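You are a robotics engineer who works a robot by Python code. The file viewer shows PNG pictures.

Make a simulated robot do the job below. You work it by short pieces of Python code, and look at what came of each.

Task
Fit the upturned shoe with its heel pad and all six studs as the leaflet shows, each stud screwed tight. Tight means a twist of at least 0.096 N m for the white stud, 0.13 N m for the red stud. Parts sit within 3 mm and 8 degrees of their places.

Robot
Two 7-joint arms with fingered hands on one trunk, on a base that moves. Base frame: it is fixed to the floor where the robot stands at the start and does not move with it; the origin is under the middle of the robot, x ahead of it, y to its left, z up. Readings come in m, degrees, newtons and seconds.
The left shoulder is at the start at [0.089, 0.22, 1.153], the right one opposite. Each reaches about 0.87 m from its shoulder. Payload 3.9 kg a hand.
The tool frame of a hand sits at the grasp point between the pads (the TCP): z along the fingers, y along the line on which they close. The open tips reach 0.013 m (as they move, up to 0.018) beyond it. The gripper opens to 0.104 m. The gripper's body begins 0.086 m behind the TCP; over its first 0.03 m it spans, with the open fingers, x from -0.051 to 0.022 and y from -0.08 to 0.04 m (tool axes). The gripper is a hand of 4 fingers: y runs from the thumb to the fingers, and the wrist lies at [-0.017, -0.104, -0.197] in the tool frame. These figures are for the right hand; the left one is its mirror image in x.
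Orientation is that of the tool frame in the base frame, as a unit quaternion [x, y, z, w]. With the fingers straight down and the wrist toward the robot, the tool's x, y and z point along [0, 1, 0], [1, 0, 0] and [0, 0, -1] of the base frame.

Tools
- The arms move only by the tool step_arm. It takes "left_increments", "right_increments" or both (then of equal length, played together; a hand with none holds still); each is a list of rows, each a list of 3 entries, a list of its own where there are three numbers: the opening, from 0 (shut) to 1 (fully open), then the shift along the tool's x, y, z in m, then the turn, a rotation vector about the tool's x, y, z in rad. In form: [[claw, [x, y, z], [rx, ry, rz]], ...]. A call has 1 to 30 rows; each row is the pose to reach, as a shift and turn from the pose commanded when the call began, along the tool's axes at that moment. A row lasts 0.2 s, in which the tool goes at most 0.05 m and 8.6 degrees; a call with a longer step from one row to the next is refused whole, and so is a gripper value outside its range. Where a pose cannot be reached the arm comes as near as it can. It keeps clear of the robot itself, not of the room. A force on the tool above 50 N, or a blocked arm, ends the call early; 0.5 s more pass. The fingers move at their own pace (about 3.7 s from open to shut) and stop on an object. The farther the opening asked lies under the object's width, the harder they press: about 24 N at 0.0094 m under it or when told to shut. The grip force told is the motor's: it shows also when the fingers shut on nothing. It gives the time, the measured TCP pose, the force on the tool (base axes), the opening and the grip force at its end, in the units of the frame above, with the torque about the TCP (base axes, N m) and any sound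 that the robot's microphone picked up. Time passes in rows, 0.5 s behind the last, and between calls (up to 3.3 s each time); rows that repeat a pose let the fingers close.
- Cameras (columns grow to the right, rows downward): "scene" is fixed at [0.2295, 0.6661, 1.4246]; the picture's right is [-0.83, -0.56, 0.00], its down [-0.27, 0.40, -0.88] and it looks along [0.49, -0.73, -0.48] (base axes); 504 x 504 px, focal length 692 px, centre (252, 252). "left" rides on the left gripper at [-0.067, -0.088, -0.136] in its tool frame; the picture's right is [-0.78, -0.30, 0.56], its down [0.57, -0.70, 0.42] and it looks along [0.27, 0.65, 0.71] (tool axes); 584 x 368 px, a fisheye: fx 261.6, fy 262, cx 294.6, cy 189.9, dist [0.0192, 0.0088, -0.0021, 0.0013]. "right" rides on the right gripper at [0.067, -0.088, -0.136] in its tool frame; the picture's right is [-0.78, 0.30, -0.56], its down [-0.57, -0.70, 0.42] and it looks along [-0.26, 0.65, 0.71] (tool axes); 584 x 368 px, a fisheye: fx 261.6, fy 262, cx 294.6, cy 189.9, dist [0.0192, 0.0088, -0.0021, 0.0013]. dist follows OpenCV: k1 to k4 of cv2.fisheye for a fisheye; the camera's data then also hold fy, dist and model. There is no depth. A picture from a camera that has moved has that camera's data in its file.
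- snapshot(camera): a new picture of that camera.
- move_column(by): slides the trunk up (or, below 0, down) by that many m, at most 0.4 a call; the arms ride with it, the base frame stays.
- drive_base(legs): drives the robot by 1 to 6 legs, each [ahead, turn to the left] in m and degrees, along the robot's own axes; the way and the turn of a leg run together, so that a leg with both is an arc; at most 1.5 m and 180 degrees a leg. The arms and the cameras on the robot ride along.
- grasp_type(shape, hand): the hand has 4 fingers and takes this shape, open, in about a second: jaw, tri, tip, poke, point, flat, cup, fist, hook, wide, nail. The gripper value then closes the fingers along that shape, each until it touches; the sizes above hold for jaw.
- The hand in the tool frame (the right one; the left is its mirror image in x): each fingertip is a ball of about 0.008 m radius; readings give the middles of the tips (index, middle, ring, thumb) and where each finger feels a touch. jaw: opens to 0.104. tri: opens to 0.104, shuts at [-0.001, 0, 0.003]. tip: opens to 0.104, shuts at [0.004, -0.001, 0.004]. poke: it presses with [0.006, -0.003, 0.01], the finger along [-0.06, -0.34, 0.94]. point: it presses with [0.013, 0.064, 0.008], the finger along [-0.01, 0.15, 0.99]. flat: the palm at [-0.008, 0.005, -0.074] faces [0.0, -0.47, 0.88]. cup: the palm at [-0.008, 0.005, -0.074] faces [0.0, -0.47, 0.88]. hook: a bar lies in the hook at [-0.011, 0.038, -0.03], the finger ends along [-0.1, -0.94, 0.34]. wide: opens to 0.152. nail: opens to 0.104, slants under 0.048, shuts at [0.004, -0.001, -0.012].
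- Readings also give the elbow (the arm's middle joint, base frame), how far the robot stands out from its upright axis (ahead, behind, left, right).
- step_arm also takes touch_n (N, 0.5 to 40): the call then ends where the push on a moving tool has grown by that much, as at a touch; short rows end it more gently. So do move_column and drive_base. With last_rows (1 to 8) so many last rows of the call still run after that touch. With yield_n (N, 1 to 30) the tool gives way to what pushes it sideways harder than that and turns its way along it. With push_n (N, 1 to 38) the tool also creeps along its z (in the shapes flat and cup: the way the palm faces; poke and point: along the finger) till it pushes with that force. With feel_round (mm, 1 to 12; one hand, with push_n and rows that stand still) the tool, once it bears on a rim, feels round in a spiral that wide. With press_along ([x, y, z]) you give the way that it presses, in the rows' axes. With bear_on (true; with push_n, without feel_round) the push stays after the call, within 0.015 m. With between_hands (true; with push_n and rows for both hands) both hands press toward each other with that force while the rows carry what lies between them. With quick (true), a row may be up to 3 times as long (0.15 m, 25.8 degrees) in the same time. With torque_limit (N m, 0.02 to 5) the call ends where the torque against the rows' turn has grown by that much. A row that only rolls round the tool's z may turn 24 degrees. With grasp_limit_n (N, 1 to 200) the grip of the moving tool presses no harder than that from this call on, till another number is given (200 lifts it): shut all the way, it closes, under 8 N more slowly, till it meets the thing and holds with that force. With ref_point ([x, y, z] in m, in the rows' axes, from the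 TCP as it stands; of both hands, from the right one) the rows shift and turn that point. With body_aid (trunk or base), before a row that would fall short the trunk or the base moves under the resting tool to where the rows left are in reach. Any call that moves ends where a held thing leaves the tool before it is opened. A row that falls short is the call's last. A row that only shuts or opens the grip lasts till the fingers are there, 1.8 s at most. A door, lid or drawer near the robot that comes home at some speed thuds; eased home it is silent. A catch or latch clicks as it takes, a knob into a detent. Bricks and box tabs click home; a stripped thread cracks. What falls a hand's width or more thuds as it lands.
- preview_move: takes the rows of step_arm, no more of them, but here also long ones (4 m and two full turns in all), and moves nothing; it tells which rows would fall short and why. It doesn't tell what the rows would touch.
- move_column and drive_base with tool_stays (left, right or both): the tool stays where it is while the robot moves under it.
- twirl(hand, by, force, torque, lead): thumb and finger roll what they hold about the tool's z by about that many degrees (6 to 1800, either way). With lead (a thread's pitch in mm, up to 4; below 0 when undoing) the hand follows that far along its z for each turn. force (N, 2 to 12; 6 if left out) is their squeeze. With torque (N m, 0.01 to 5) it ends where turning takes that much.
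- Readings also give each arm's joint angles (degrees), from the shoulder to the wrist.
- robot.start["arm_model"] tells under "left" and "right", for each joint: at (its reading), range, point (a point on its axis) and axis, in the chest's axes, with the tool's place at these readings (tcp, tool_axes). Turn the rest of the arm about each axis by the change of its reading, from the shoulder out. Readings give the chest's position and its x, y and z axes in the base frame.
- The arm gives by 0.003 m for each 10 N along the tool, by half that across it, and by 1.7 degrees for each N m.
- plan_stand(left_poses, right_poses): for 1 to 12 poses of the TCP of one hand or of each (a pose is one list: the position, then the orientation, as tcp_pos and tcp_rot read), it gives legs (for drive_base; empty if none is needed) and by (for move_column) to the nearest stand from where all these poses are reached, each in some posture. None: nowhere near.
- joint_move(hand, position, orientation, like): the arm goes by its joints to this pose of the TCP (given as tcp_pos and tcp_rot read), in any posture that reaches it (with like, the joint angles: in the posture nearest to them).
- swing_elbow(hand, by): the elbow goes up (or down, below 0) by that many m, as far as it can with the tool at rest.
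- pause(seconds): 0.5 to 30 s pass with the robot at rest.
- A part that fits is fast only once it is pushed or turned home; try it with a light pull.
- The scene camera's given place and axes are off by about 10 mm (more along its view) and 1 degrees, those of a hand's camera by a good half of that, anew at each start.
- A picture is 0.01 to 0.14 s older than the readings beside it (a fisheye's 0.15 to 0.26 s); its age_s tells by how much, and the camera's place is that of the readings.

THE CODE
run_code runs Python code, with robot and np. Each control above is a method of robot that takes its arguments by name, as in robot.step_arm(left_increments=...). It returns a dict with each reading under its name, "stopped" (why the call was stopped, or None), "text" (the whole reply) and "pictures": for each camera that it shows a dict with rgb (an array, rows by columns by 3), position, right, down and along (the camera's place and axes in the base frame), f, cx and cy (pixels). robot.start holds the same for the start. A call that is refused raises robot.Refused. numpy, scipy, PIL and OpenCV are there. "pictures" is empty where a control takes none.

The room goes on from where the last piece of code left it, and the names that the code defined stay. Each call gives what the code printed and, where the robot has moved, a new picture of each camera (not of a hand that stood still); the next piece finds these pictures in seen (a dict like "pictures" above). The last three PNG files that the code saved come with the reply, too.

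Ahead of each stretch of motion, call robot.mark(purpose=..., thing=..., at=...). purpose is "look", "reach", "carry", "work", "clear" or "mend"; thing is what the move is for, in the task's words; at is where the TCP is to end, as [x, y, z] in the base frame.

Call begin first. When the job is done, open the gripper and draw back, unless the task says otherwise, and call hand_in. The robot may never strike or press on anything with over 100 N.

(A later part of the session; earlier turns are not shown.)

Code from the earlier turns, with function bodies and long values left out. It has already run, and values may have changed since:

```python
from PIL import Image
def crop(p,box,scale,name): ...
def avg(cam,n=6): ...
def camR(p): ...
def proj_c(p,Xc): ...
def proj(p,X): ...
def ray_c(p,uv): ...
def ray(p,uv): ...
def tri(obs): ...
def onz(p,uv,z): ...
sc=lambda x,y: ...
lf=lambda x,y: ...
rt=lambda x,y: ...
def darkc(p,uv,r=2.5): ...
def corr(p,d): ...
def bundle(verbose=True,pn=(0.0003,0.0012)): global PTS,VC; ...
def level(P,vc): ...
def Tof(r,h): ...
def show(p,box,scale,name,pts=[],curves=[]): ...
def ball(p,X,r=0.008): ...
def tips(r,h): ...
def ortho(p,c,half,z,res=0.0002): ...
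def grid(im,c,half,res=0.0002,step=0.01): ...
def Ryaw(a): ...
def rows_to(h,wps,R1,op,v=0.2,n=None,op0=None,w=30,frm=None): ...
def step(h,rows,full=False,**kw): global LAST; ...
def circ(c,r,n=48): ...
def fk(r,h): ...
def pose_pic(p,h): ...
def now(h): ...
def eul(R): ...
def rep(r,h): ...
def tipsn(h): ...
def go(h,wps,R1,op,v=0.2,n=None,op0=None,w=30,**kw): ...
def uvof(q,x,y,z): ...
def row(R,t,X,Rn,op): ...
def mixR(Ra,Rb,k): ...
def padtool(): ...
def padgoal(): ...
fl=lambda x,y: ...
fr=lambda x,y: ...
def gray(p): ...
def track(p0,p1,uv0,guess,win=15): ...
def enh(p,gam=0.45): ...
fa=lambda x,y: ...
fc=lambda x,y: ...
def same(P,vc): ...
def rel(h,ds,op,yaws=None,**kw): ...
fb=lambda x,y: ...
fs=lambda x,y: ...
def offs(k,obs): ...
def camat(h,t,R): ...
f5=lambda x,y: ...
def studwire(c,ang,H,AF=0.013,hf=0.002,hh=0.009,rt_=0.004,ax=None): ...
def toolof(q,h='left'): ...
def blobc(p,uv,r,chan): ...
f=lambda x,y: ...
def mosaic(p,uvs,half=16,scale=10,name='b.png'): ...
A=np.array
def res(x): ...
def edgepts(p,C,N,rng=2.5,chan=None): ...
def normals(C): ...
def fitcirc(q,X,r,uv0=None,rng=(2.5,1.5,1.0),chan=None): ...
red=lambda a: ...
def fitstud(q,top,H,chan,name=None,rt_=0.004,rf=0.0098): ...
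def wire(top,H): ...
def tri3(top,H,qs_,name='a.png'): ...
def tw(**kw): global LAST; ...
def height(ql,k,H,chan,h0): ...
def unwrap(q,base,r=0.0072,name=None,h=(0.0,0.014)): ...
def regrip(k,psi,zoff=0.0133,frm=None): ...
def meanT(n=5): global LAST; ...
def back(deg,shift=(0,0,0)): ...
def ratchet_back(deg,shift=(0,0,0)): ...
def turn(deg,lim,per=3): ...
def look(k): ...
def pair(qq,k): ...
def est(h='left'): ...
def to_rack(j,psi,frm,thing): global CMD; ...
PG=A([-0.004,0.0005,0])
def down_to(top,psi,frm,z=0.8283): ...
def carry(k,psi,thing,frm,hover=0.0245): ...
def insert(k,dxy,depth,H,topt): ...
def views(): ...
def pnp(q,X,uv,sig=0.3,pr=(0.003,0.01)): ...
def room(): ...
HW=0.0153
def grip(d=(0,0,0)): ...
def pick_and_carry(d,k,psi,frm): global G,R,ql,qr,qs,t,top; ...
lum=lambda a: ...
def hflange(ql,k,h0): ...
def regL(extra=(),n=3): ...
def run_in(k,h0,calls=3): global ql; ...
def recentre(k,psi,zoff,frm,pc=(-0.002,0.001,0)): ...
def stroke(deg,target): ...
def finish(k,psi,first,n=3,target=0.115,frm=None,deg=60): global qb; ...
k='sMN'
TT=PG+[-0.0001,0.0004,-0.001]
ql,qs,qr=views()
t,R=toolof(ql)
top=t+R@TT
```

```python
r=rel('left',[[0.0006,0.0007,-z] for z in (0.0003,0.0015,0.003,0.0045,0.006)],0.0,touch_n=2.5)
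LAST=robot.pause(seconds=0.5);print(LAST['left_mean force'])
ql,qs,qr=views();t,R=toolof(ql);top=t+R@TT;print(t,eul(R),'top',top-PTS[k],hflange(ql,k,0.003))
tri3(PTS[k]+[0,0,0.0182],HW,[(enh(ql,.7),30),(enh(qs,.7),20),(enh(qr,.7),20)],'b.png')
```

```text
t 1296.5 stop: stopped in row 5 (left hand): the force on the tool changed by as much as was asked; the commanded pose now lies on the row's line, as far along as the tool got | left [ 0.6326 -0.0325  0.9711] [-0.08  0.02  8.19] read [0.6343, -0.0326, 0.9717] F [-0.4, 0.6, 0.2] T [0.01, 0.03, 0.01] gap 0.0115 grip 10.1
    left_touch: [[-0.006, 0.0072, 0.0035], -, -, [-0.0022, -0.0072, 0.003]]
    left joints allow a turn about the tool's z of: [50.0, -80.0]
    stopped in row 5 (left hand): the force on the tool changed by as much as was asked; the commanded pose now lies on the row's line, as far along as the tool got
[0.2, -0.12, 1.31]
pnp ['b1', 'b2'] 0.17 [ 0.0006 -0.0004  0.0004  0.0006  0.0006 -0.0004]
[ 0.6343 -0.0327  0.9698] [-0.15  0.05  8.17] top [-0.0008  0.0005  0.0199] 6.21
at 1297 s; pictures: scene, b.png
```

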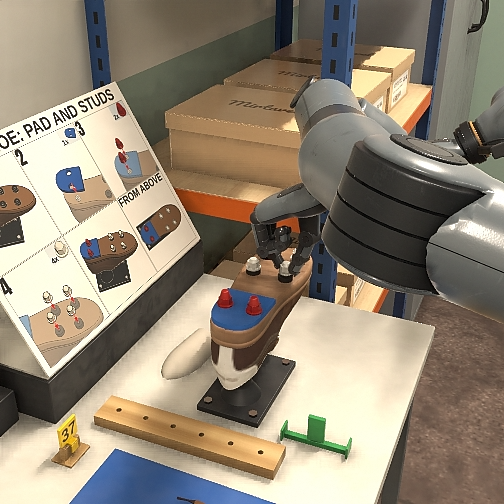

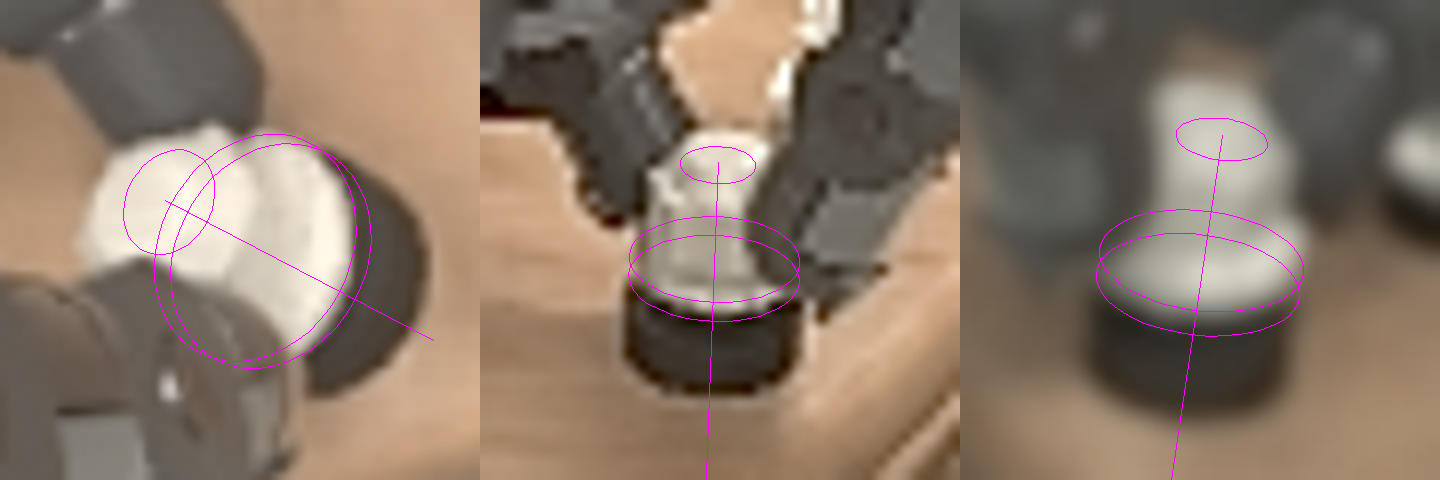

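```python
r=rel('left',[[0.0005,0.0001,0],[0.0011,0.0002,0]]+[[0.0011,0.0002,0]]*5,0.0,push_n=2.5)
ql,qs,qr=views();t,R=toolof(ql);top=t+R@TT;print(t,eul(R),'top',top-PTS[k],hflange(ql,k,0.003))
tri3(PTS[k]+[0,0,0.0182],HW,[(enh(ql,.7),30),(enh(qs,.7),20),(enh(qr,.7),20)],'b.png')
```

```text
t 1298.5 stop: None | left [ 0.6324 -0.0317  0.9694] [-0.22  0.02  8.21] read [0.6339, -0.0308, 0.9709] F [0.2, -0.5, 2.2] T [-0.01, 0.01, 0.02] gap 0.0115 grip 10.3
    left_mean force: [-0.21, -0.25, 2.03]
    left_touch: [[-0.006, 0.0071, 0.0037], -, -, [-0.002, -0.0068, 0.0024]]
    right_mean force: [0.1, -0.05, 0.0]
    left joints allow a turn about the tool's z of: [50.0, -80.0]
pnp ['b1', 'b2'] 0.13 [ 0.0003 -0.0003  0.0003  0.0005  0.0004 -0.0003]
[ 0.6345 -0.0318  0.9694] [-0.17  0.02  8.18] top [-0.0005  0.0014  0.0194] 7.07
at 1299 s; pictures: scene, b.png
```

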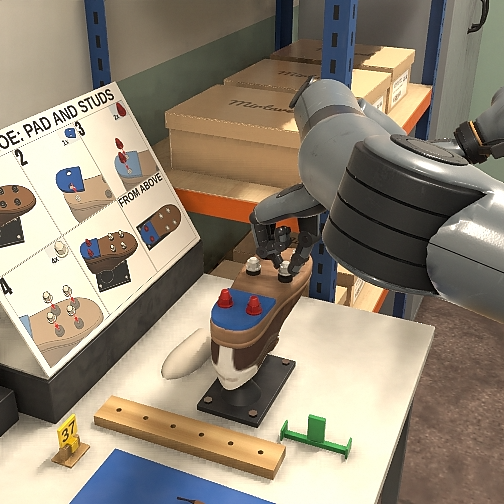

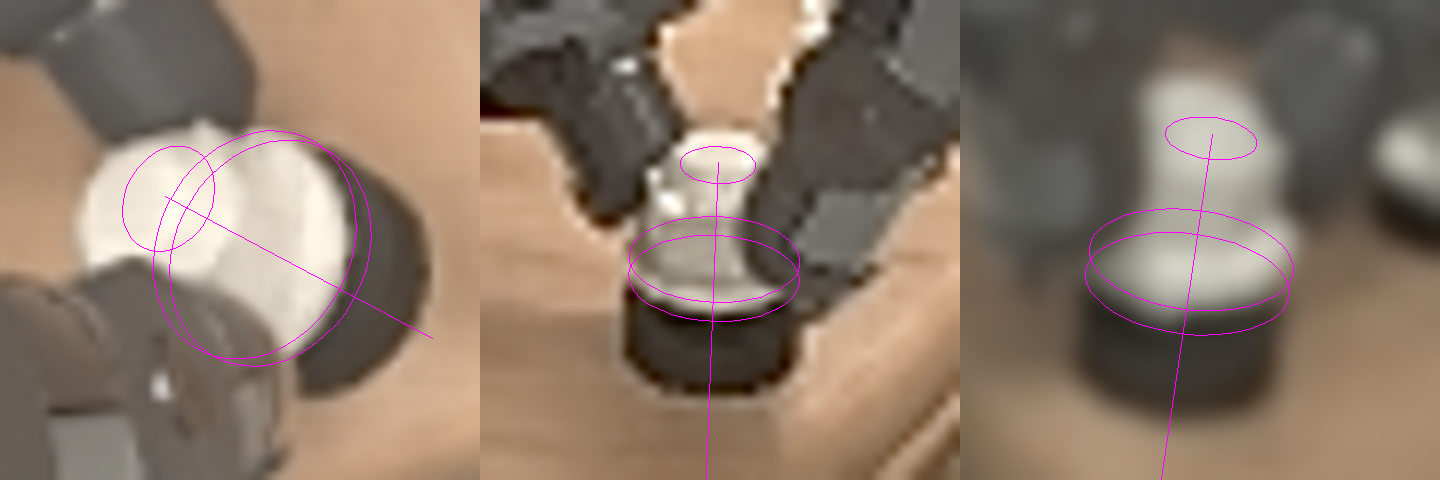

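```python
r=rel('left',[[0.0004,-0.0003,0],[0.0008,-0.0006,0]]+[[0.0011,-0.0009,0]]*5,0.0,push_n=2.0)
ql,qs,qr=views();t,R=toolof(ql);top=t+R@TT;print(t,eul(R),'top',top-PTS[k],hflange(ql,k,0.003))
tri3(PTS[k]+[0,0,0.0182],HW,[(enh(ql,.7),30),(enh(qs,.7),20),(enh(qr,.7),20)],'b.png')
tri3(PTS[k]+[0,0,0.0202],HW,[(enh(ql,.7),30),(enh(qs,.7),20),(enh(qr,.7),20)],'c.png')
```

```text
t 1300.1 stop: None | left [ 0.6354 -0.0325  0.9679] [-0.12 -0.02  8.2 ] read [0.6352, -0.0327, 0.9676] F [-1.5, -0.1, 2.9] T [-0.01, 0.0, -0.04] gap 0.0119 grip 9.5
    left_mean force: [-0.78, 0.38, 1.71]
    left_touch: [[-0.0066, 0.0079, 0.004], -, -, [-0.0028, -0.0079, 0.0031]]
    right_mean force: [-0.13, -0.07, -0.08]
    left joints allow a turn about the tool's z of: [50.0, -80.0]
pnp ['b1', 'b2'] 0.07 [ 0.0001 -0.0003  0.0002  0.0004  0.0001 -0.0002]
[ 0.6363 -0.0327  0.9667] [-0.19 -0.03  8.16] top [0.0013 0.0005 0.0168] 3.12
at 1300 s; pictures: scene, b.png, c.png
```

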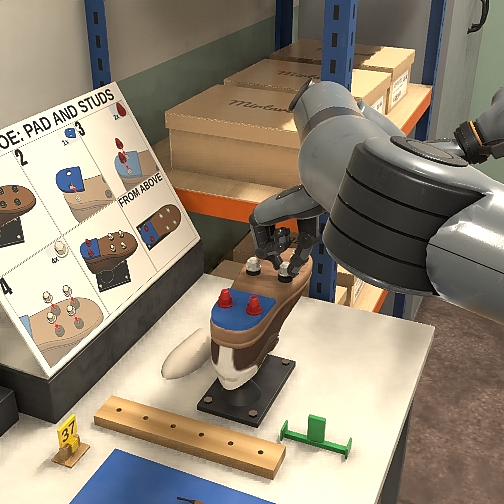

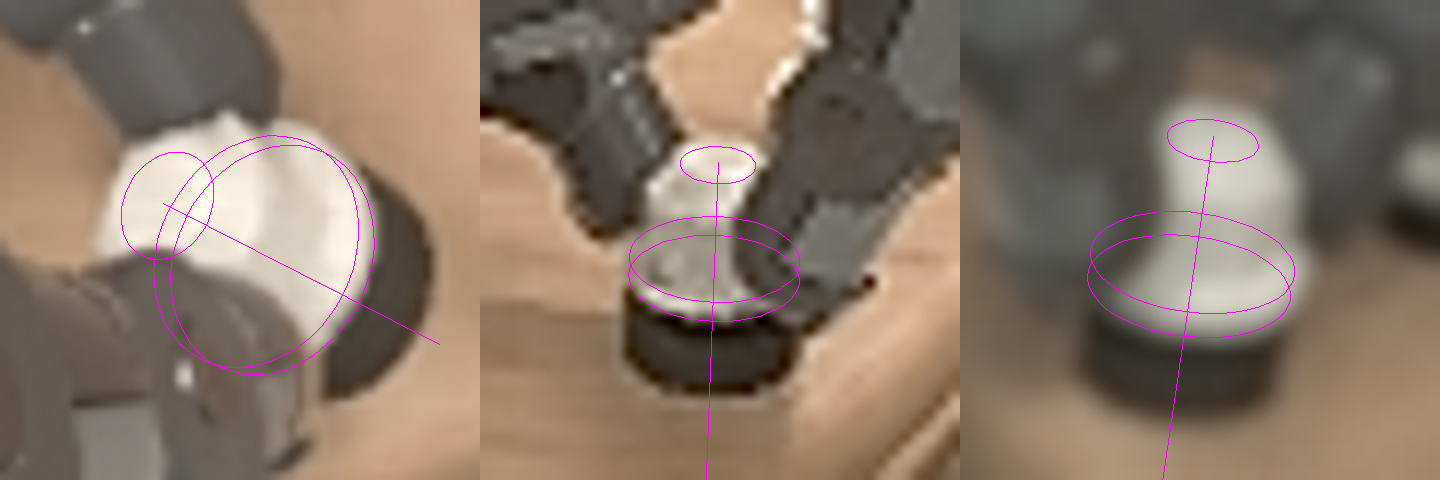

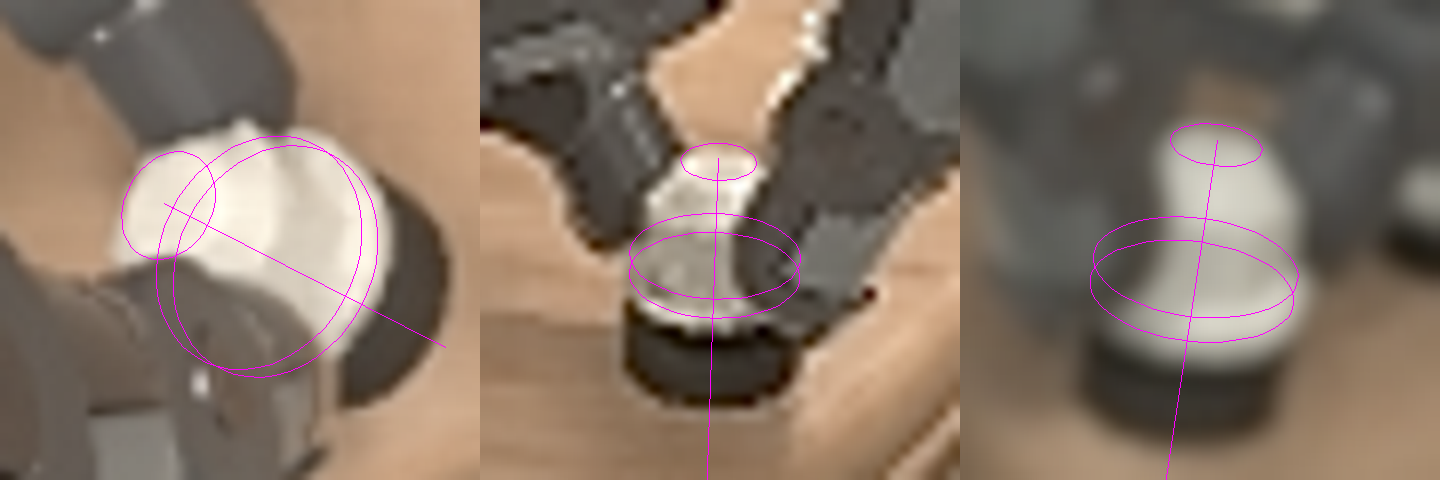

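```python
run_in(k,3.1,calls=3)
```

```text
t 1354.2 stop: None | left [ 0.6322 -0.0384  0.9679] [ 1.77 -1.25  7.39] read [0.6327, -0.0365, 0.9669] F [-0.3, -0.2, 0.7] T [0.0, -0.02, -0.03] gap 0.0194 grip 0.0
    left_mean force: [0.13, -0.22, 0.08]
    right_mean force: [0.06, -0.19, -0.04]
    fingers rolled: 480.0
    strokes: 9
pnp ['b1', 'b2'] 0.14 [ 0.0005  0.0001  0.     -0.0001  0.0005 -0.0004]
  tool [ 0.6329 -0.0376  0.9662] [ 1.75 -1.27  7.4 ] stud in tool [-0.0002  0.0035  0.0054] tips [-0.0077, 0.0153, 0.004] [0.0001, -0.0177, 0.003]
flange 2.1 [100.3, 34.8, -88.1, 76.3, -110.6, 71.1, -104.8]
t 1409.0 stop: None | left [ 0.6333 -0.0374  0.9679] [ 3.2  -1.65  6.17] read [0.6341, -0.0372, 0.9682] F [0.5, 0.0, 0.6] T [0.01, -0.01, 0.0] gap 0.0154 grip 0.0
    left_mean force: [-0.26, 0.12, -0.44]
    right_mean force: [0.07, -0.03, -0.04]
    fingers rolled: 480.0
    strokes: 9
pnp ['b1', 'b2'] 0.15 [-0.0001 -0.0001  0.0004  0.0003 -0.     -0.0001]
  tool [ 0.6349 -0.0371  0.9672] [ 3.23 -1.66  6.12] stud in tool [-0.0005  0.0015  0.0062] tips [-0.007, 0.0157, 0.005] [0.0007, -0.0177, 0.0029]
flange 1.66 [100.8, 34.2, -88.6, 75.6, -110.6, 71.0, -106.5]
t 1465.1 stop: None | left [ 0.6336 -0.0383  0.9652] [ 3.07 -1.78  5.53] read [0.6334, -0.0379, 0.9652] F [0.4, -0.2, 0.9] T [0.01, 0.01, 0.02] gap 0.0341 grip 0.1
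    left_mean force: [0.72, 0.28, 0.7]
    right_mean force: [-0.02, -0.01, -0.06]
    fingers rolled: 480.0
    strokes: 8
pnp ['b1', 'b2'] 0.08 [ 0.0001 -0.      0.0002  0.0001  0.0001 -0.0001]
  tool [ 0.6344 -0.0376  0.9645] [ 3.11 -1.8   5.55] stud in tool [0.0001 0.002  0.0036] tips [-0.0095, 0.0253, 0.0035] [-0.0003, -0.0265, 0.0031]
flange 0.77 [101.9, 34.4, -90.6, 76.0, -109.5, 69.4, -106.1]
pnp ['b1', 'b2'] 0.09 [ 0.0001  0.      0.0002  0.0001  0.0001 -0.0001]
at 1465 s; pictures: scene, left, a.png, b.png, c.png
```

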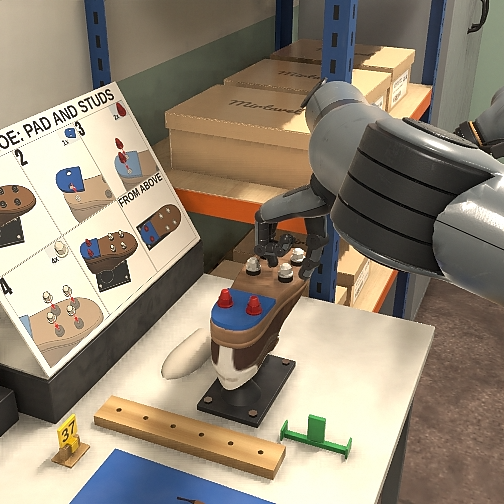

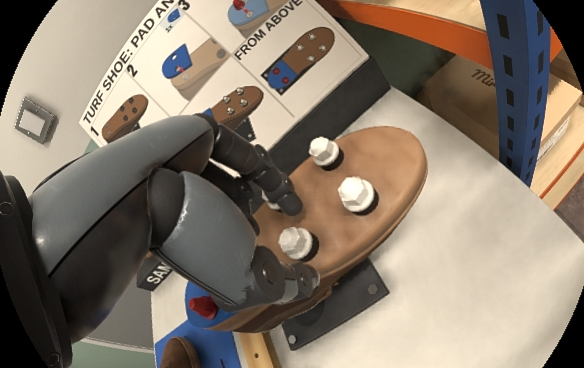

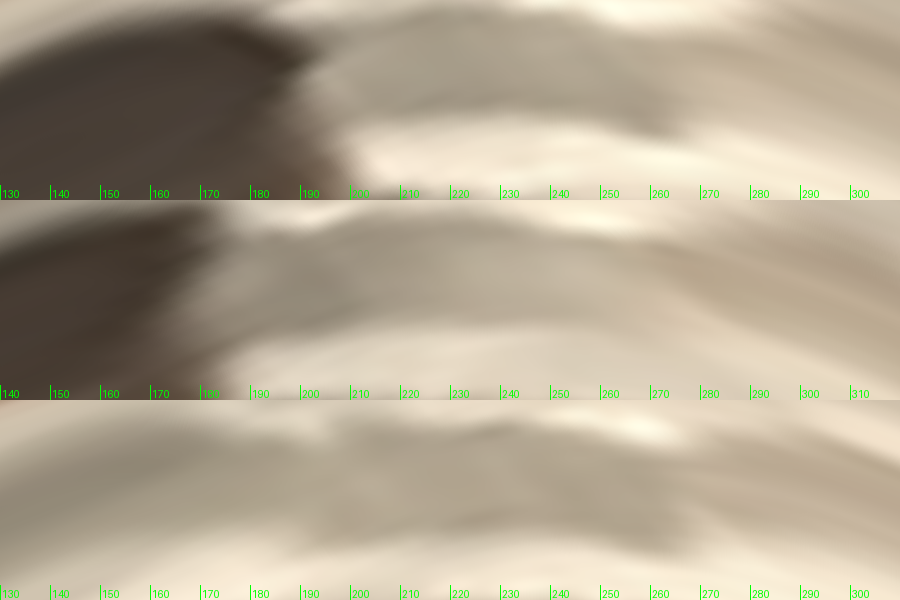

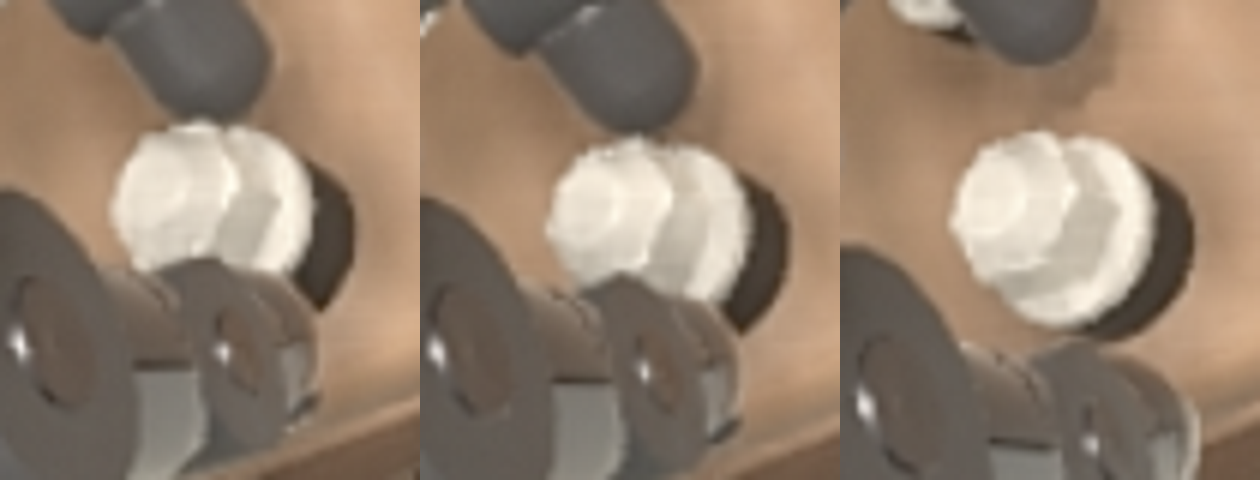

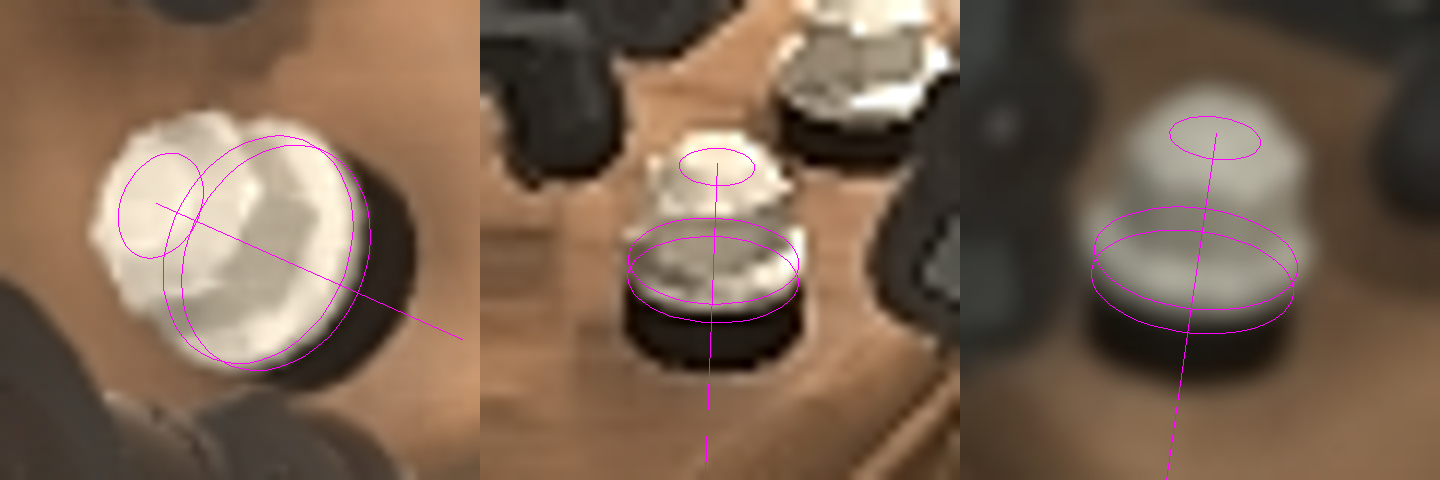

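```python
recentre(k,2,0.0135,toolof(ql))
r=tw(by=480,lead=0.9,force=7,torque=0.06);ql=look(k);print('flange',hflange(ql,k,0.0),r['left_joint angles']);pair([ql],k)
ql,qs,qr=views();tri3(PTS[k]+[0,0,0.0148],HW,[(ql,30),(qs,20),(qr,20)],'c.png')
```

```text
t 1465.9 stop: None | left [ 0.6361 -0.0341  0.9664] [0.04 0.02 1.87] read [0.635, -0.0346, 0.9653] F [-0.8, -0.3, -0.9] T [-0.02, 0.02, 0.0] gap 0.0332 grip 0.0
    left joints allow a turn about the tool's z of: [40.0, -80.0]
t 1521.2 stop: None | left [ 0.632  -0.0368  0.9664] [ 1.02 -0.73  1.05] read [0.6328, -0.0365, 0.9651] F [0.1, -1.7, 0.4] T [-0.02, 0.01, -0.01] gap 0.0166 grip 0.0
    left_mean force: [0.17, -1.12, -0.66]
    left_touch: [[-0.0028, 0.0107, 0.0038], -, -, -]
    right_mean force: [0.05, 0.05, 0.2]
    fingers rolled: 480.0
    strokes: 8
pnp ['b1', 'b2'] 0.16 [ 0.0013 -0.0001 -0.0003 -0.0001  0.0013 -0.0006]
  tool [ 0.6327 -0.0381  0.9642] [ 0.96 -0.61  1.08] stud in tool [0.0008 0.0038 0.0033] tips [-0.008, 0.0164, 0.0038] [0.0006, -0.0132, 0.0022]
flange -0.0 [99.9, 37.1, -88.8, 77.7, -108.5, 65.8, -110.7]
pnp ['b1', 'b2'] 0.16 [ 0.0013 -0.0001 -0.0003 -0.      0.0013 -0.0006]
at 1521 s; pictures: scene, left, a.png, b.png, c.png
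```

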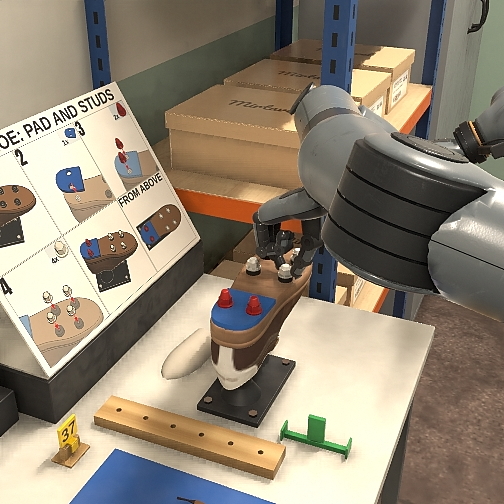

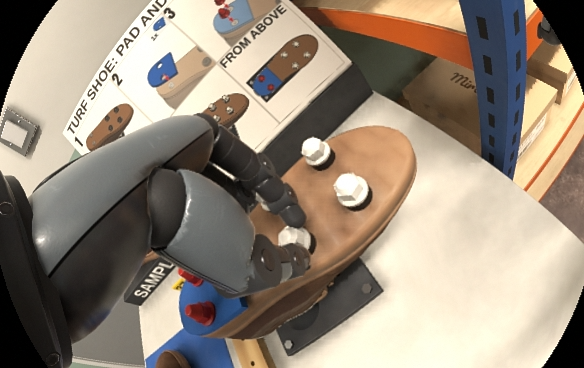

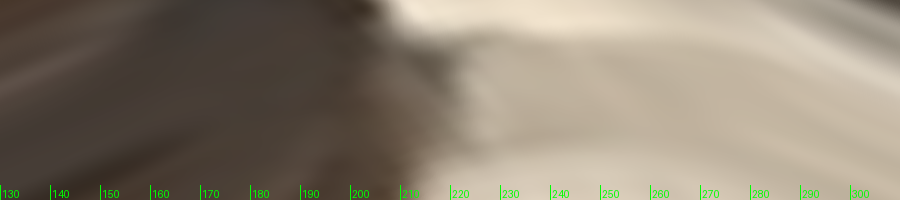

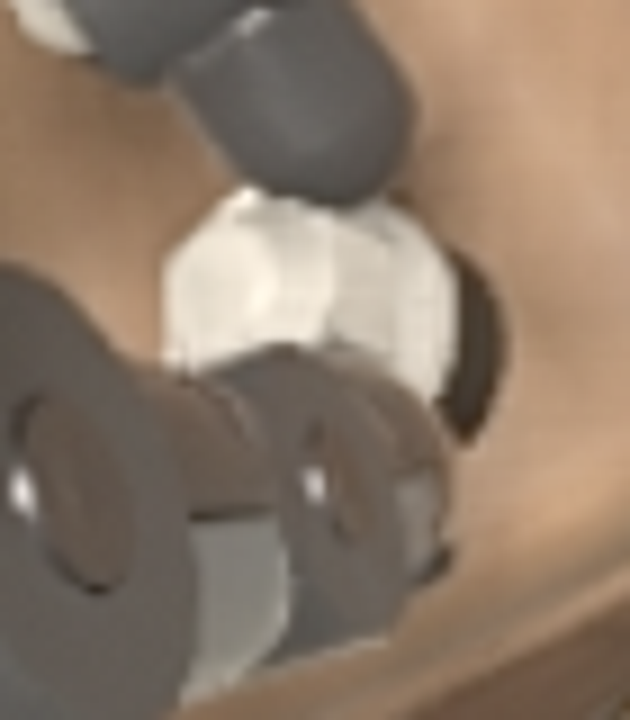

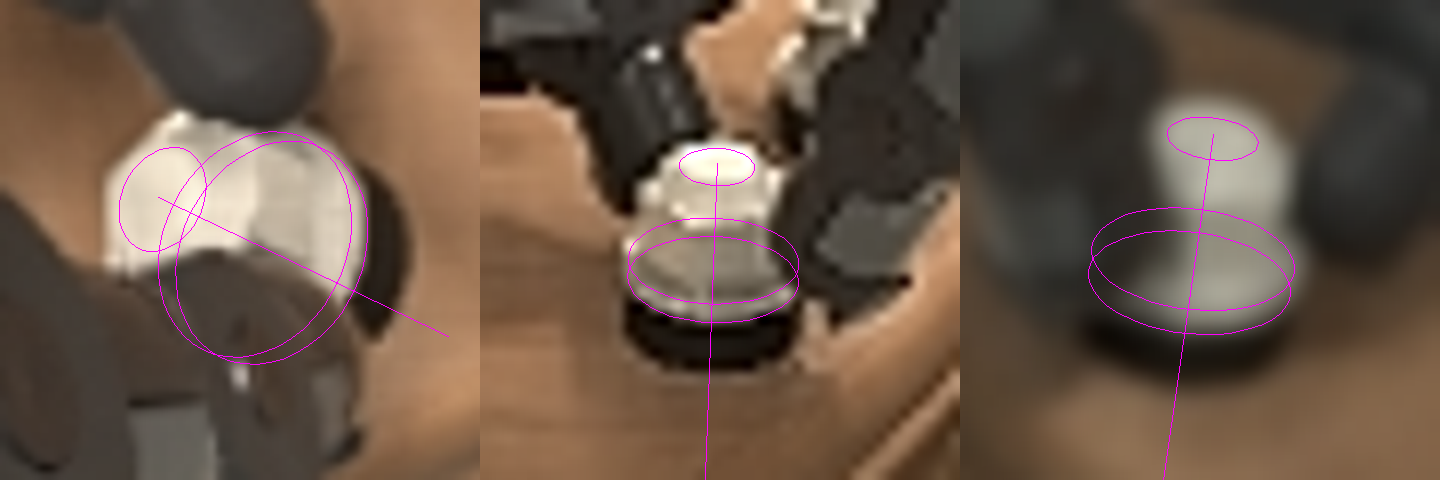

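```python
finish(k,24,58,n=4,frm=toolof(ql))
```

```text
t 1524.1 stop: None | left [ 0.6349 -0.033   0.9649] [ 0.09 -0.11 24.15] read [0.6353, -0.0334, 0.9637] F [-0.2, -1.1, 1.0] T [0.01, -0.03, 0.1] gap 0.0106 grip 24.2
    left_mean force: [0.2, -0.32, 0.0]
    left_touch: [[-0.0056, 0.006, 0.0032], -, -, [-0.0007, -0.0074, 0.0022]]
    right_mean force: [-0.04, 0.08, 0.07]
    left joints allow a turn about the tool's z of: [60.0, -60.0]
t 1526.1 stop: stopped in row 6 (left hand): the torque grew by the amount asked; the commanded pose is now the measured one | left [ 0.6338 -0.0337  0.9639] [-0.12 -0.27 11.7 ] read [0.6349, -0.0323, 0.9641] F [0.1, 0.7, 0.6] T [0.0, 0.0, 0.15] gap 0.0103 grip 24.0
    left_touch: [[-0.007, 0.006, 0.0046], -, -, [0.0003, -0.008, 0.0016]]
    left joints allow a turn about the tool's z of: [50.0, -70.0]
    stopped in row 6 (left hand): the torque grew by the amount asked; the commanded pose is now the measured one
Tz [0.15 0.1  0.09] T [ 0.0167 -0.0367  0.1133] F [-0.3567  1.1033  0.4167]
pnp ['b1', 'b2'] 0.11 [ 0.     -0.0005  0.0001  0.0005 -0.0001 -0.0002]
  tool [ 0.6361 -0.0326  0.9632] [-0.11 -0.24 11.67] stud in tool [-0.0045 -0.0006  0.0023] tips [-0.0079, 0.01, 0.0043] [0.0001, -0.0142, 0.0025]
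flange -0.45
at 1528 s; pictures: scene, left, a.png, b.png
```

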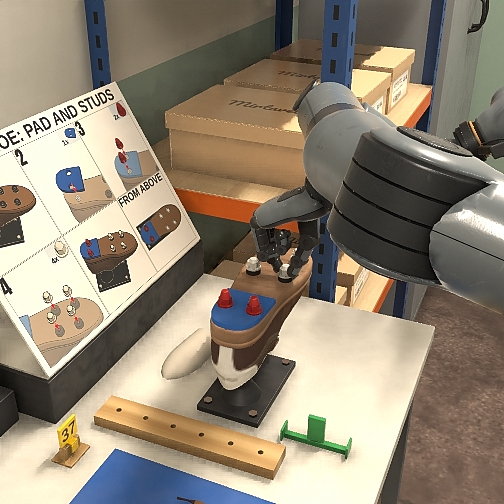

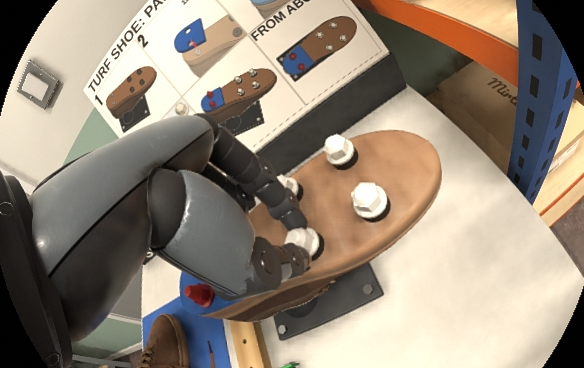

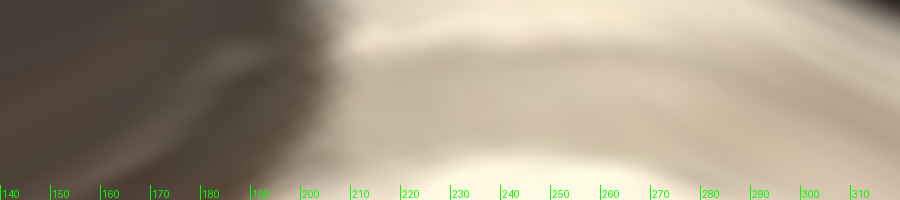

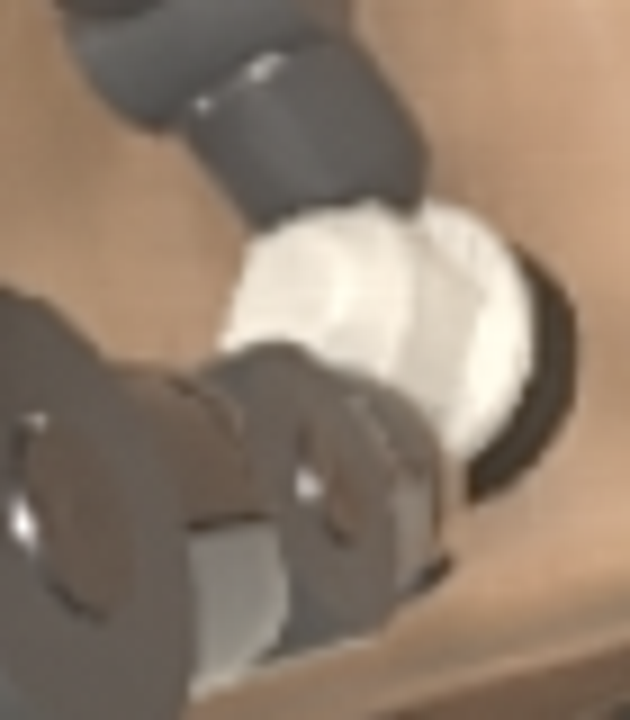

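```python
r=turn(10,0.05,per=2);print('sound' in r['text'],'crack' in r['text'])
T,F=meanT(4);qb=look(k);print('flange',hflange(qb,k,0.0));pair([qb],k)
ql,qs,qr=views();tri3(PTS[k]+[0,0,0.0148],HW,[(ql,30),(qs,20),(qr,20)],'c.png')
```

```text
t 1529.1 stop: stopped in row 5 (left hand): the torque grew by the amount asked; the commanded pose is now the measured one | left [ 0.636  -0.0327  0.9652] [-0.13 -0.57  4.69] read [0.6363, -0.0314, 0.9645] F [0.4, 1.7, 0.1] T [0.0, -0.02, 0.12] gap 0.0104 grip 23.7
    left_touch: [[-0.0072, 0.0061, 0.004], -, -, [-0.0015, -0.0076, 0.0021]]
    left joints allow a turn about the tool's z of: [40.0, -80.0]
    stopped in row 5 (left hand): the torque grew by the amount asked; the commanded pose is now the measured one
False False
Tz [0.11 0.18 0.15 0.22] T [ 0.0025 -0.0125  0.165 ] F [0.14   0.55   0.3475]
pnp ['b1', 'b2'] 0.05 [ 0.0003  0.0002 -0.0002 -0.0003  0.0002 -0.0002]
  tool [ 0.6366 -0.0319  0.963 ] [-0.11 -0.54  4.84] stud in tool [-0.0052 -0.0006  0.0021] tips [-0.0077, 0.011, 0.0035] [0.0, -0.0129, 0.0026]
flange 0.12
pnp ['b1', 'b2'] 0.03 [ 0.0003  0.0002 -0.0001 -0.0003  0.0003 -0.0001]
at 1531 s; pictures: scene, left, a.png, b.png, c.png
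```

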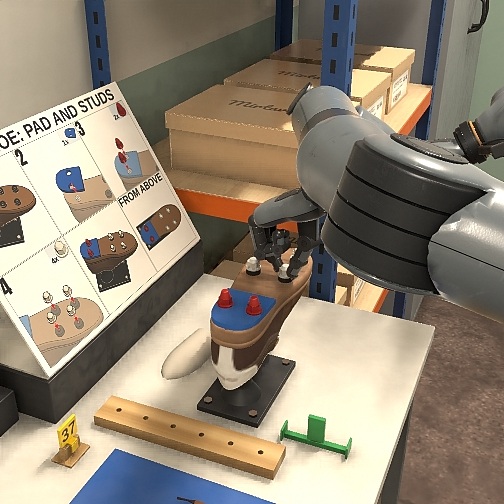

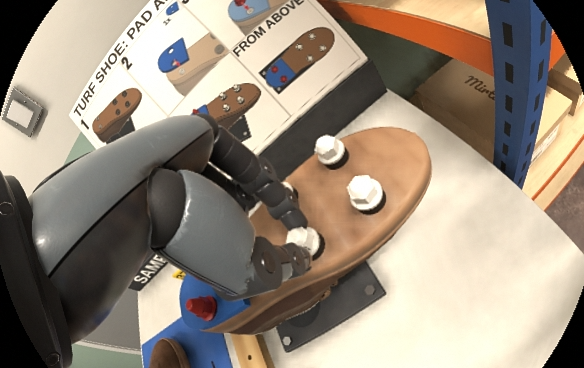

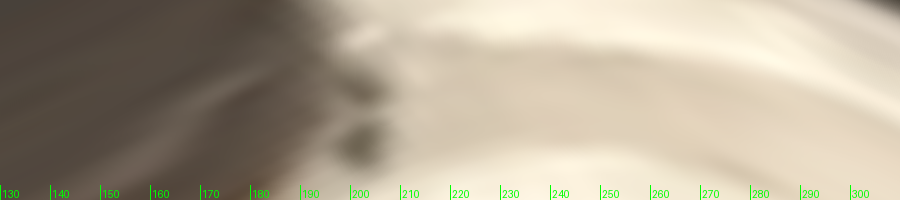

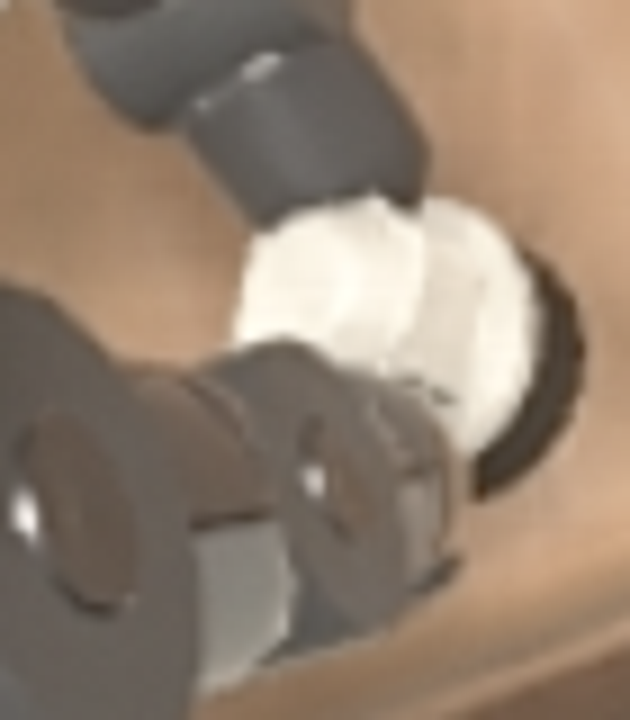

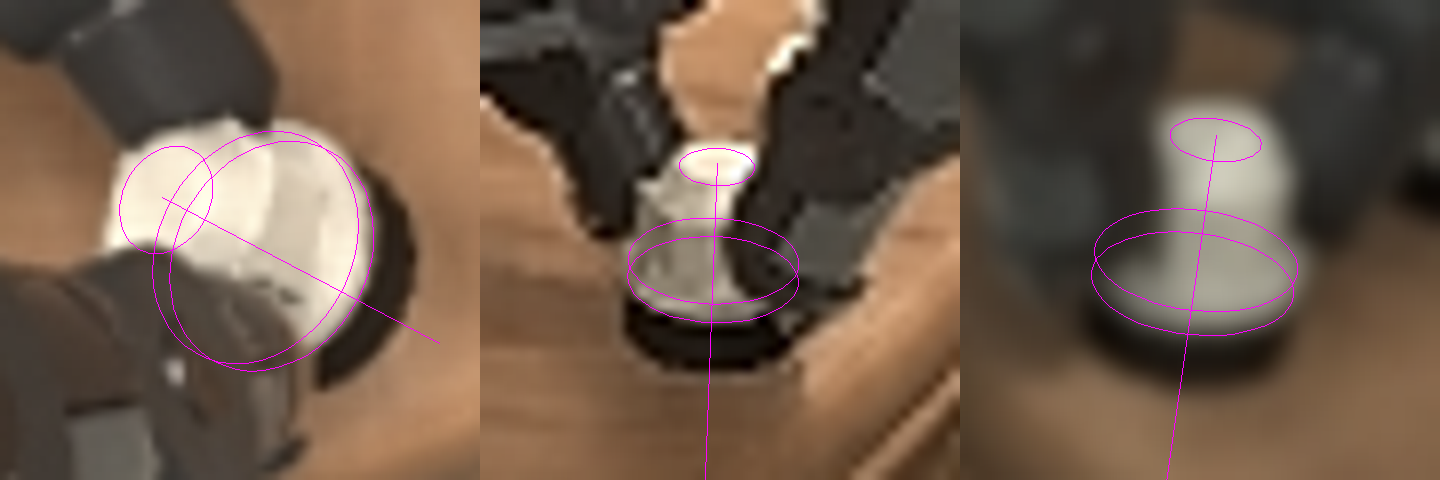

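```python
T,F=meanT(5)
```

```text
Tz [0.12 0.17 0.15 0.14 0.18] T [-0.006 -0.034  0.152] F [-0.334 -0.022  0.266]
at 1534 s; pictures: scene
```

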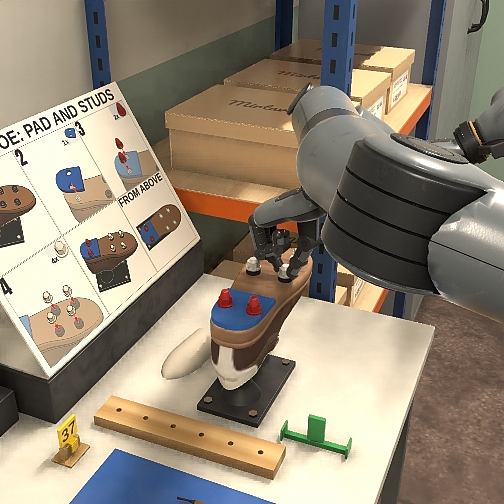

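```python
t,R=toolof(qb)
tg=A([0.53,0.05,1.08])
robot.mark(purpose='clear',thing='white stud',at=tg.tolist())
step('left',[[0.23,[0,0,0],[0,0,0]]])
rows=rows_to('left',[t+[0,0,0.07],tg],Ryaw(0),0.25,v=0.18,frm=(t,R))
n=len(rows)
for i,a in enumerate(rows):
    if -a[1][2]>0.04: a[0]=0.7
tr,Rr=now('right');s=np.linspace(0,1,n+1)[1:];s=3*s**2-2*s**3
rr=[[0.74,(Rr.T@A([-0.08,-0.02,0.04])*u).tolist(),[0,0,0]] for u in s]
pv=robot.preview_move(left_increments=rows,right_increments=rr)['text'];print(n,pv)
if pv.startswith('every') or pv.count('every')==2:
    LAST=robot.step_arm(left_increments=rows,right_increments=rr);print(LAST['stopped'],LAST['left_tcp_pos'],LAST['right_tcp_pos'],LAST['left_wrist_force'],LAST['right_wrist_force'],'sound' in LAST['text'])
```

```text
t 1535.2 stop: None | left [ 0.6348 -0.0331  0.9642] [-0.09 -0.48  4.51] read [0.6364, -0.0316, 0.9643] F [-0.1, 0.0, 0.1] T [0.01, -0.01, 0.03] gap 0.0259 grip 0.0
    left_mean force: [-0.12, -0.22, 0.29]
    right_mean force: [-0.21, -0.03, -0.01]
    left joints allow a turn about the tool's z of: [40.0, -80.0]
9 every row is in reach
left fingertips at the last pose, as now bent (base frame): [[0.549, 0.043, 1.078], [0.526, 0.062, 1.128], [0.523, 0.081, 1.137], [0.509, 0.051, 1.08]]
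right fingertips at the last pose, as now bent (base frame): [[0.537, -0.248, 1.038], [0.542, -0.269, 1.034], [0.482, -0.312, 1.066], [0.45, -0.274, 1.009]]
None [0.5286, 0.0506, 1.0821] [0.4951, -0.2672, 1.0247] [-1.0, -0.9, -0.1] [0.6, -0.4, -0.5] False
at 1538 s; pictures: scene, right, left
```

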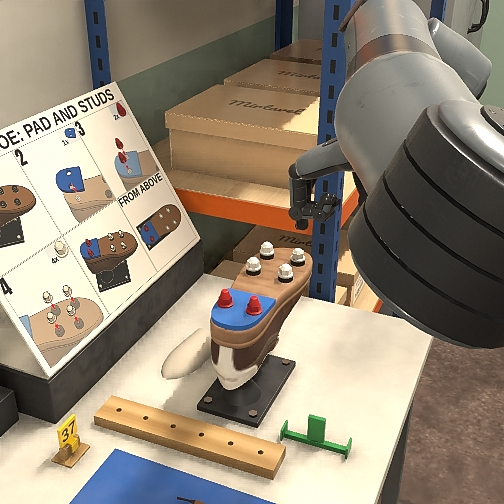

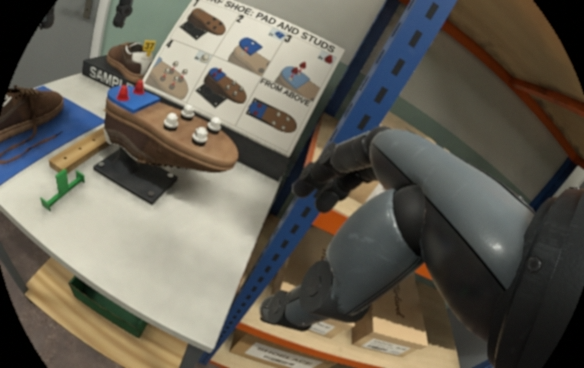

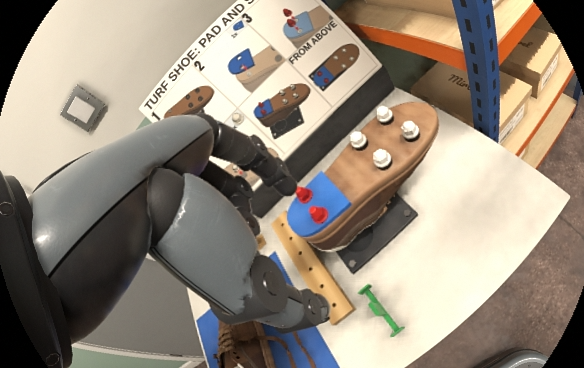

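```python
qs=dict(VC['scene0']);qs['rgb']=avg('scene',5)['rgb']
cur=[]
for s_ in ('sMF','sMN','sFF','sFN'): cur+=wire(PTS[s_]+[0,0,0.0148],HW)[:3:2]
show(qs,(200,230,320,345),8,'a.png',curves=cur)
L=avg('left',3);show(L,(240,20,460,260),4,'b.png')
Image.fromarray(np.hstack([A(robot.start['pictures']['scene']['rgb']).astype(np.uint8),A(qs['rgb']).astype(np.uint8)])).resize((1512,756)).save('c.png')
```

```text
at 1538 s; pictures: a.png, b.png, c.png
```

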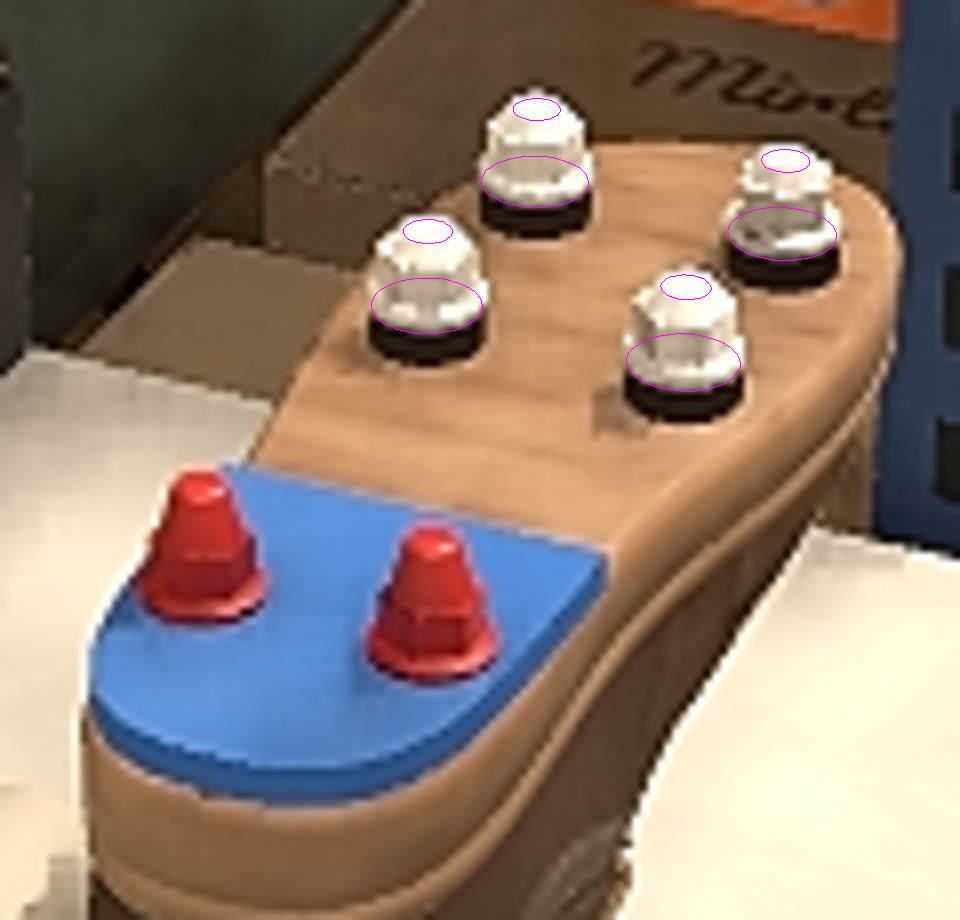

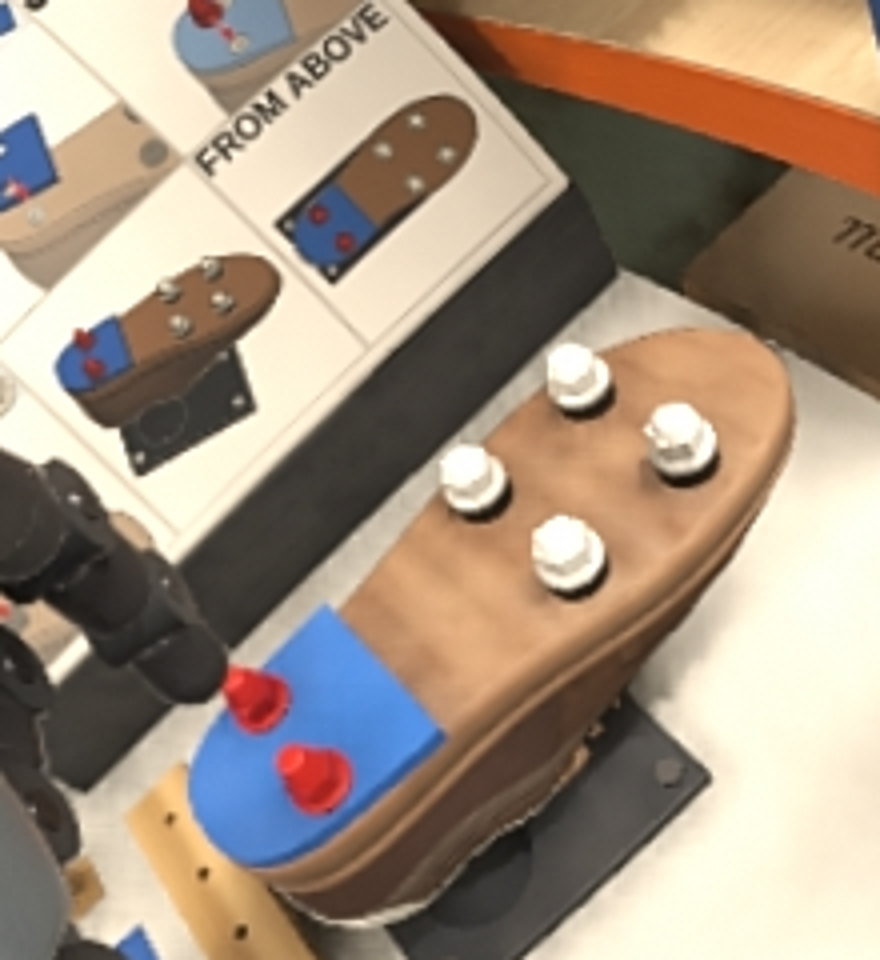

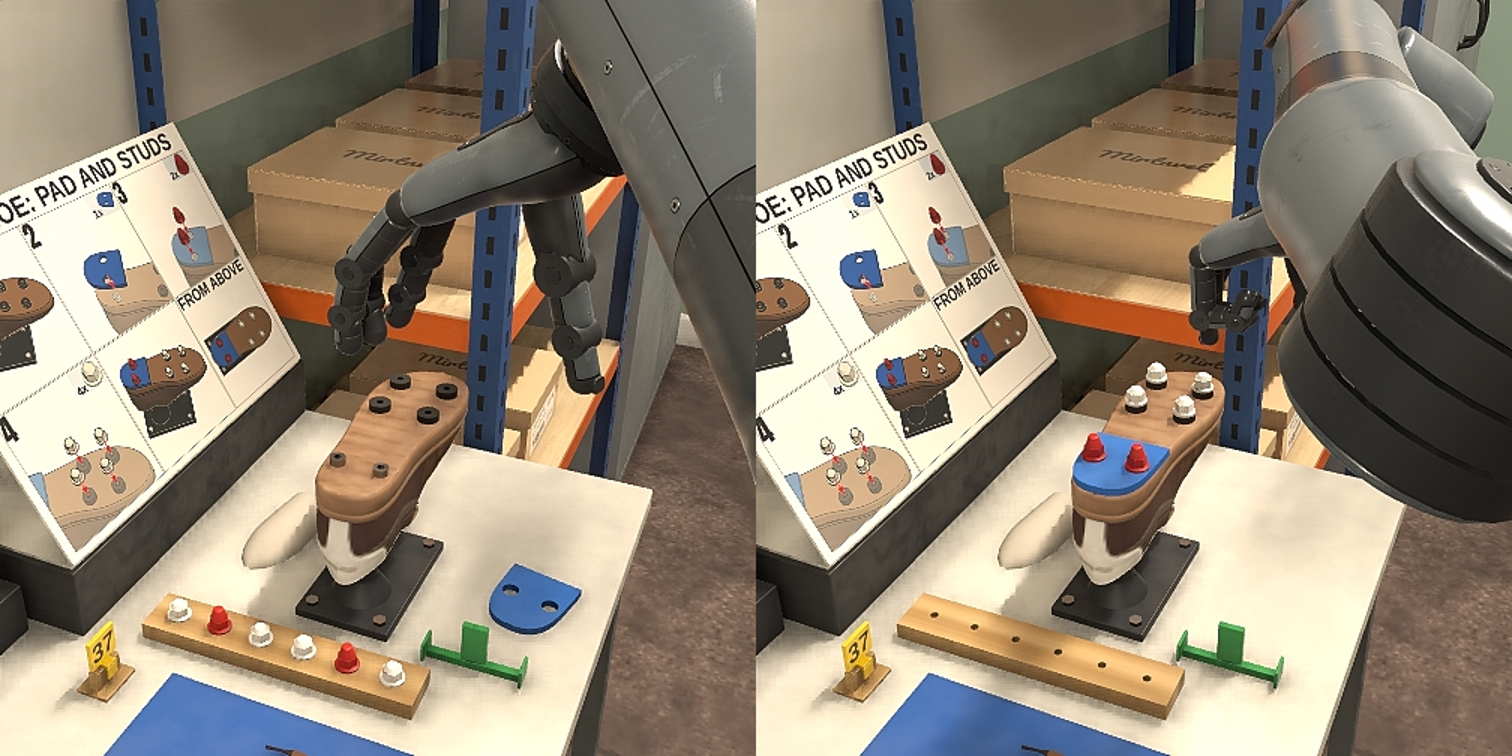

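Request:
hand_in()

```text
Handed in.
```

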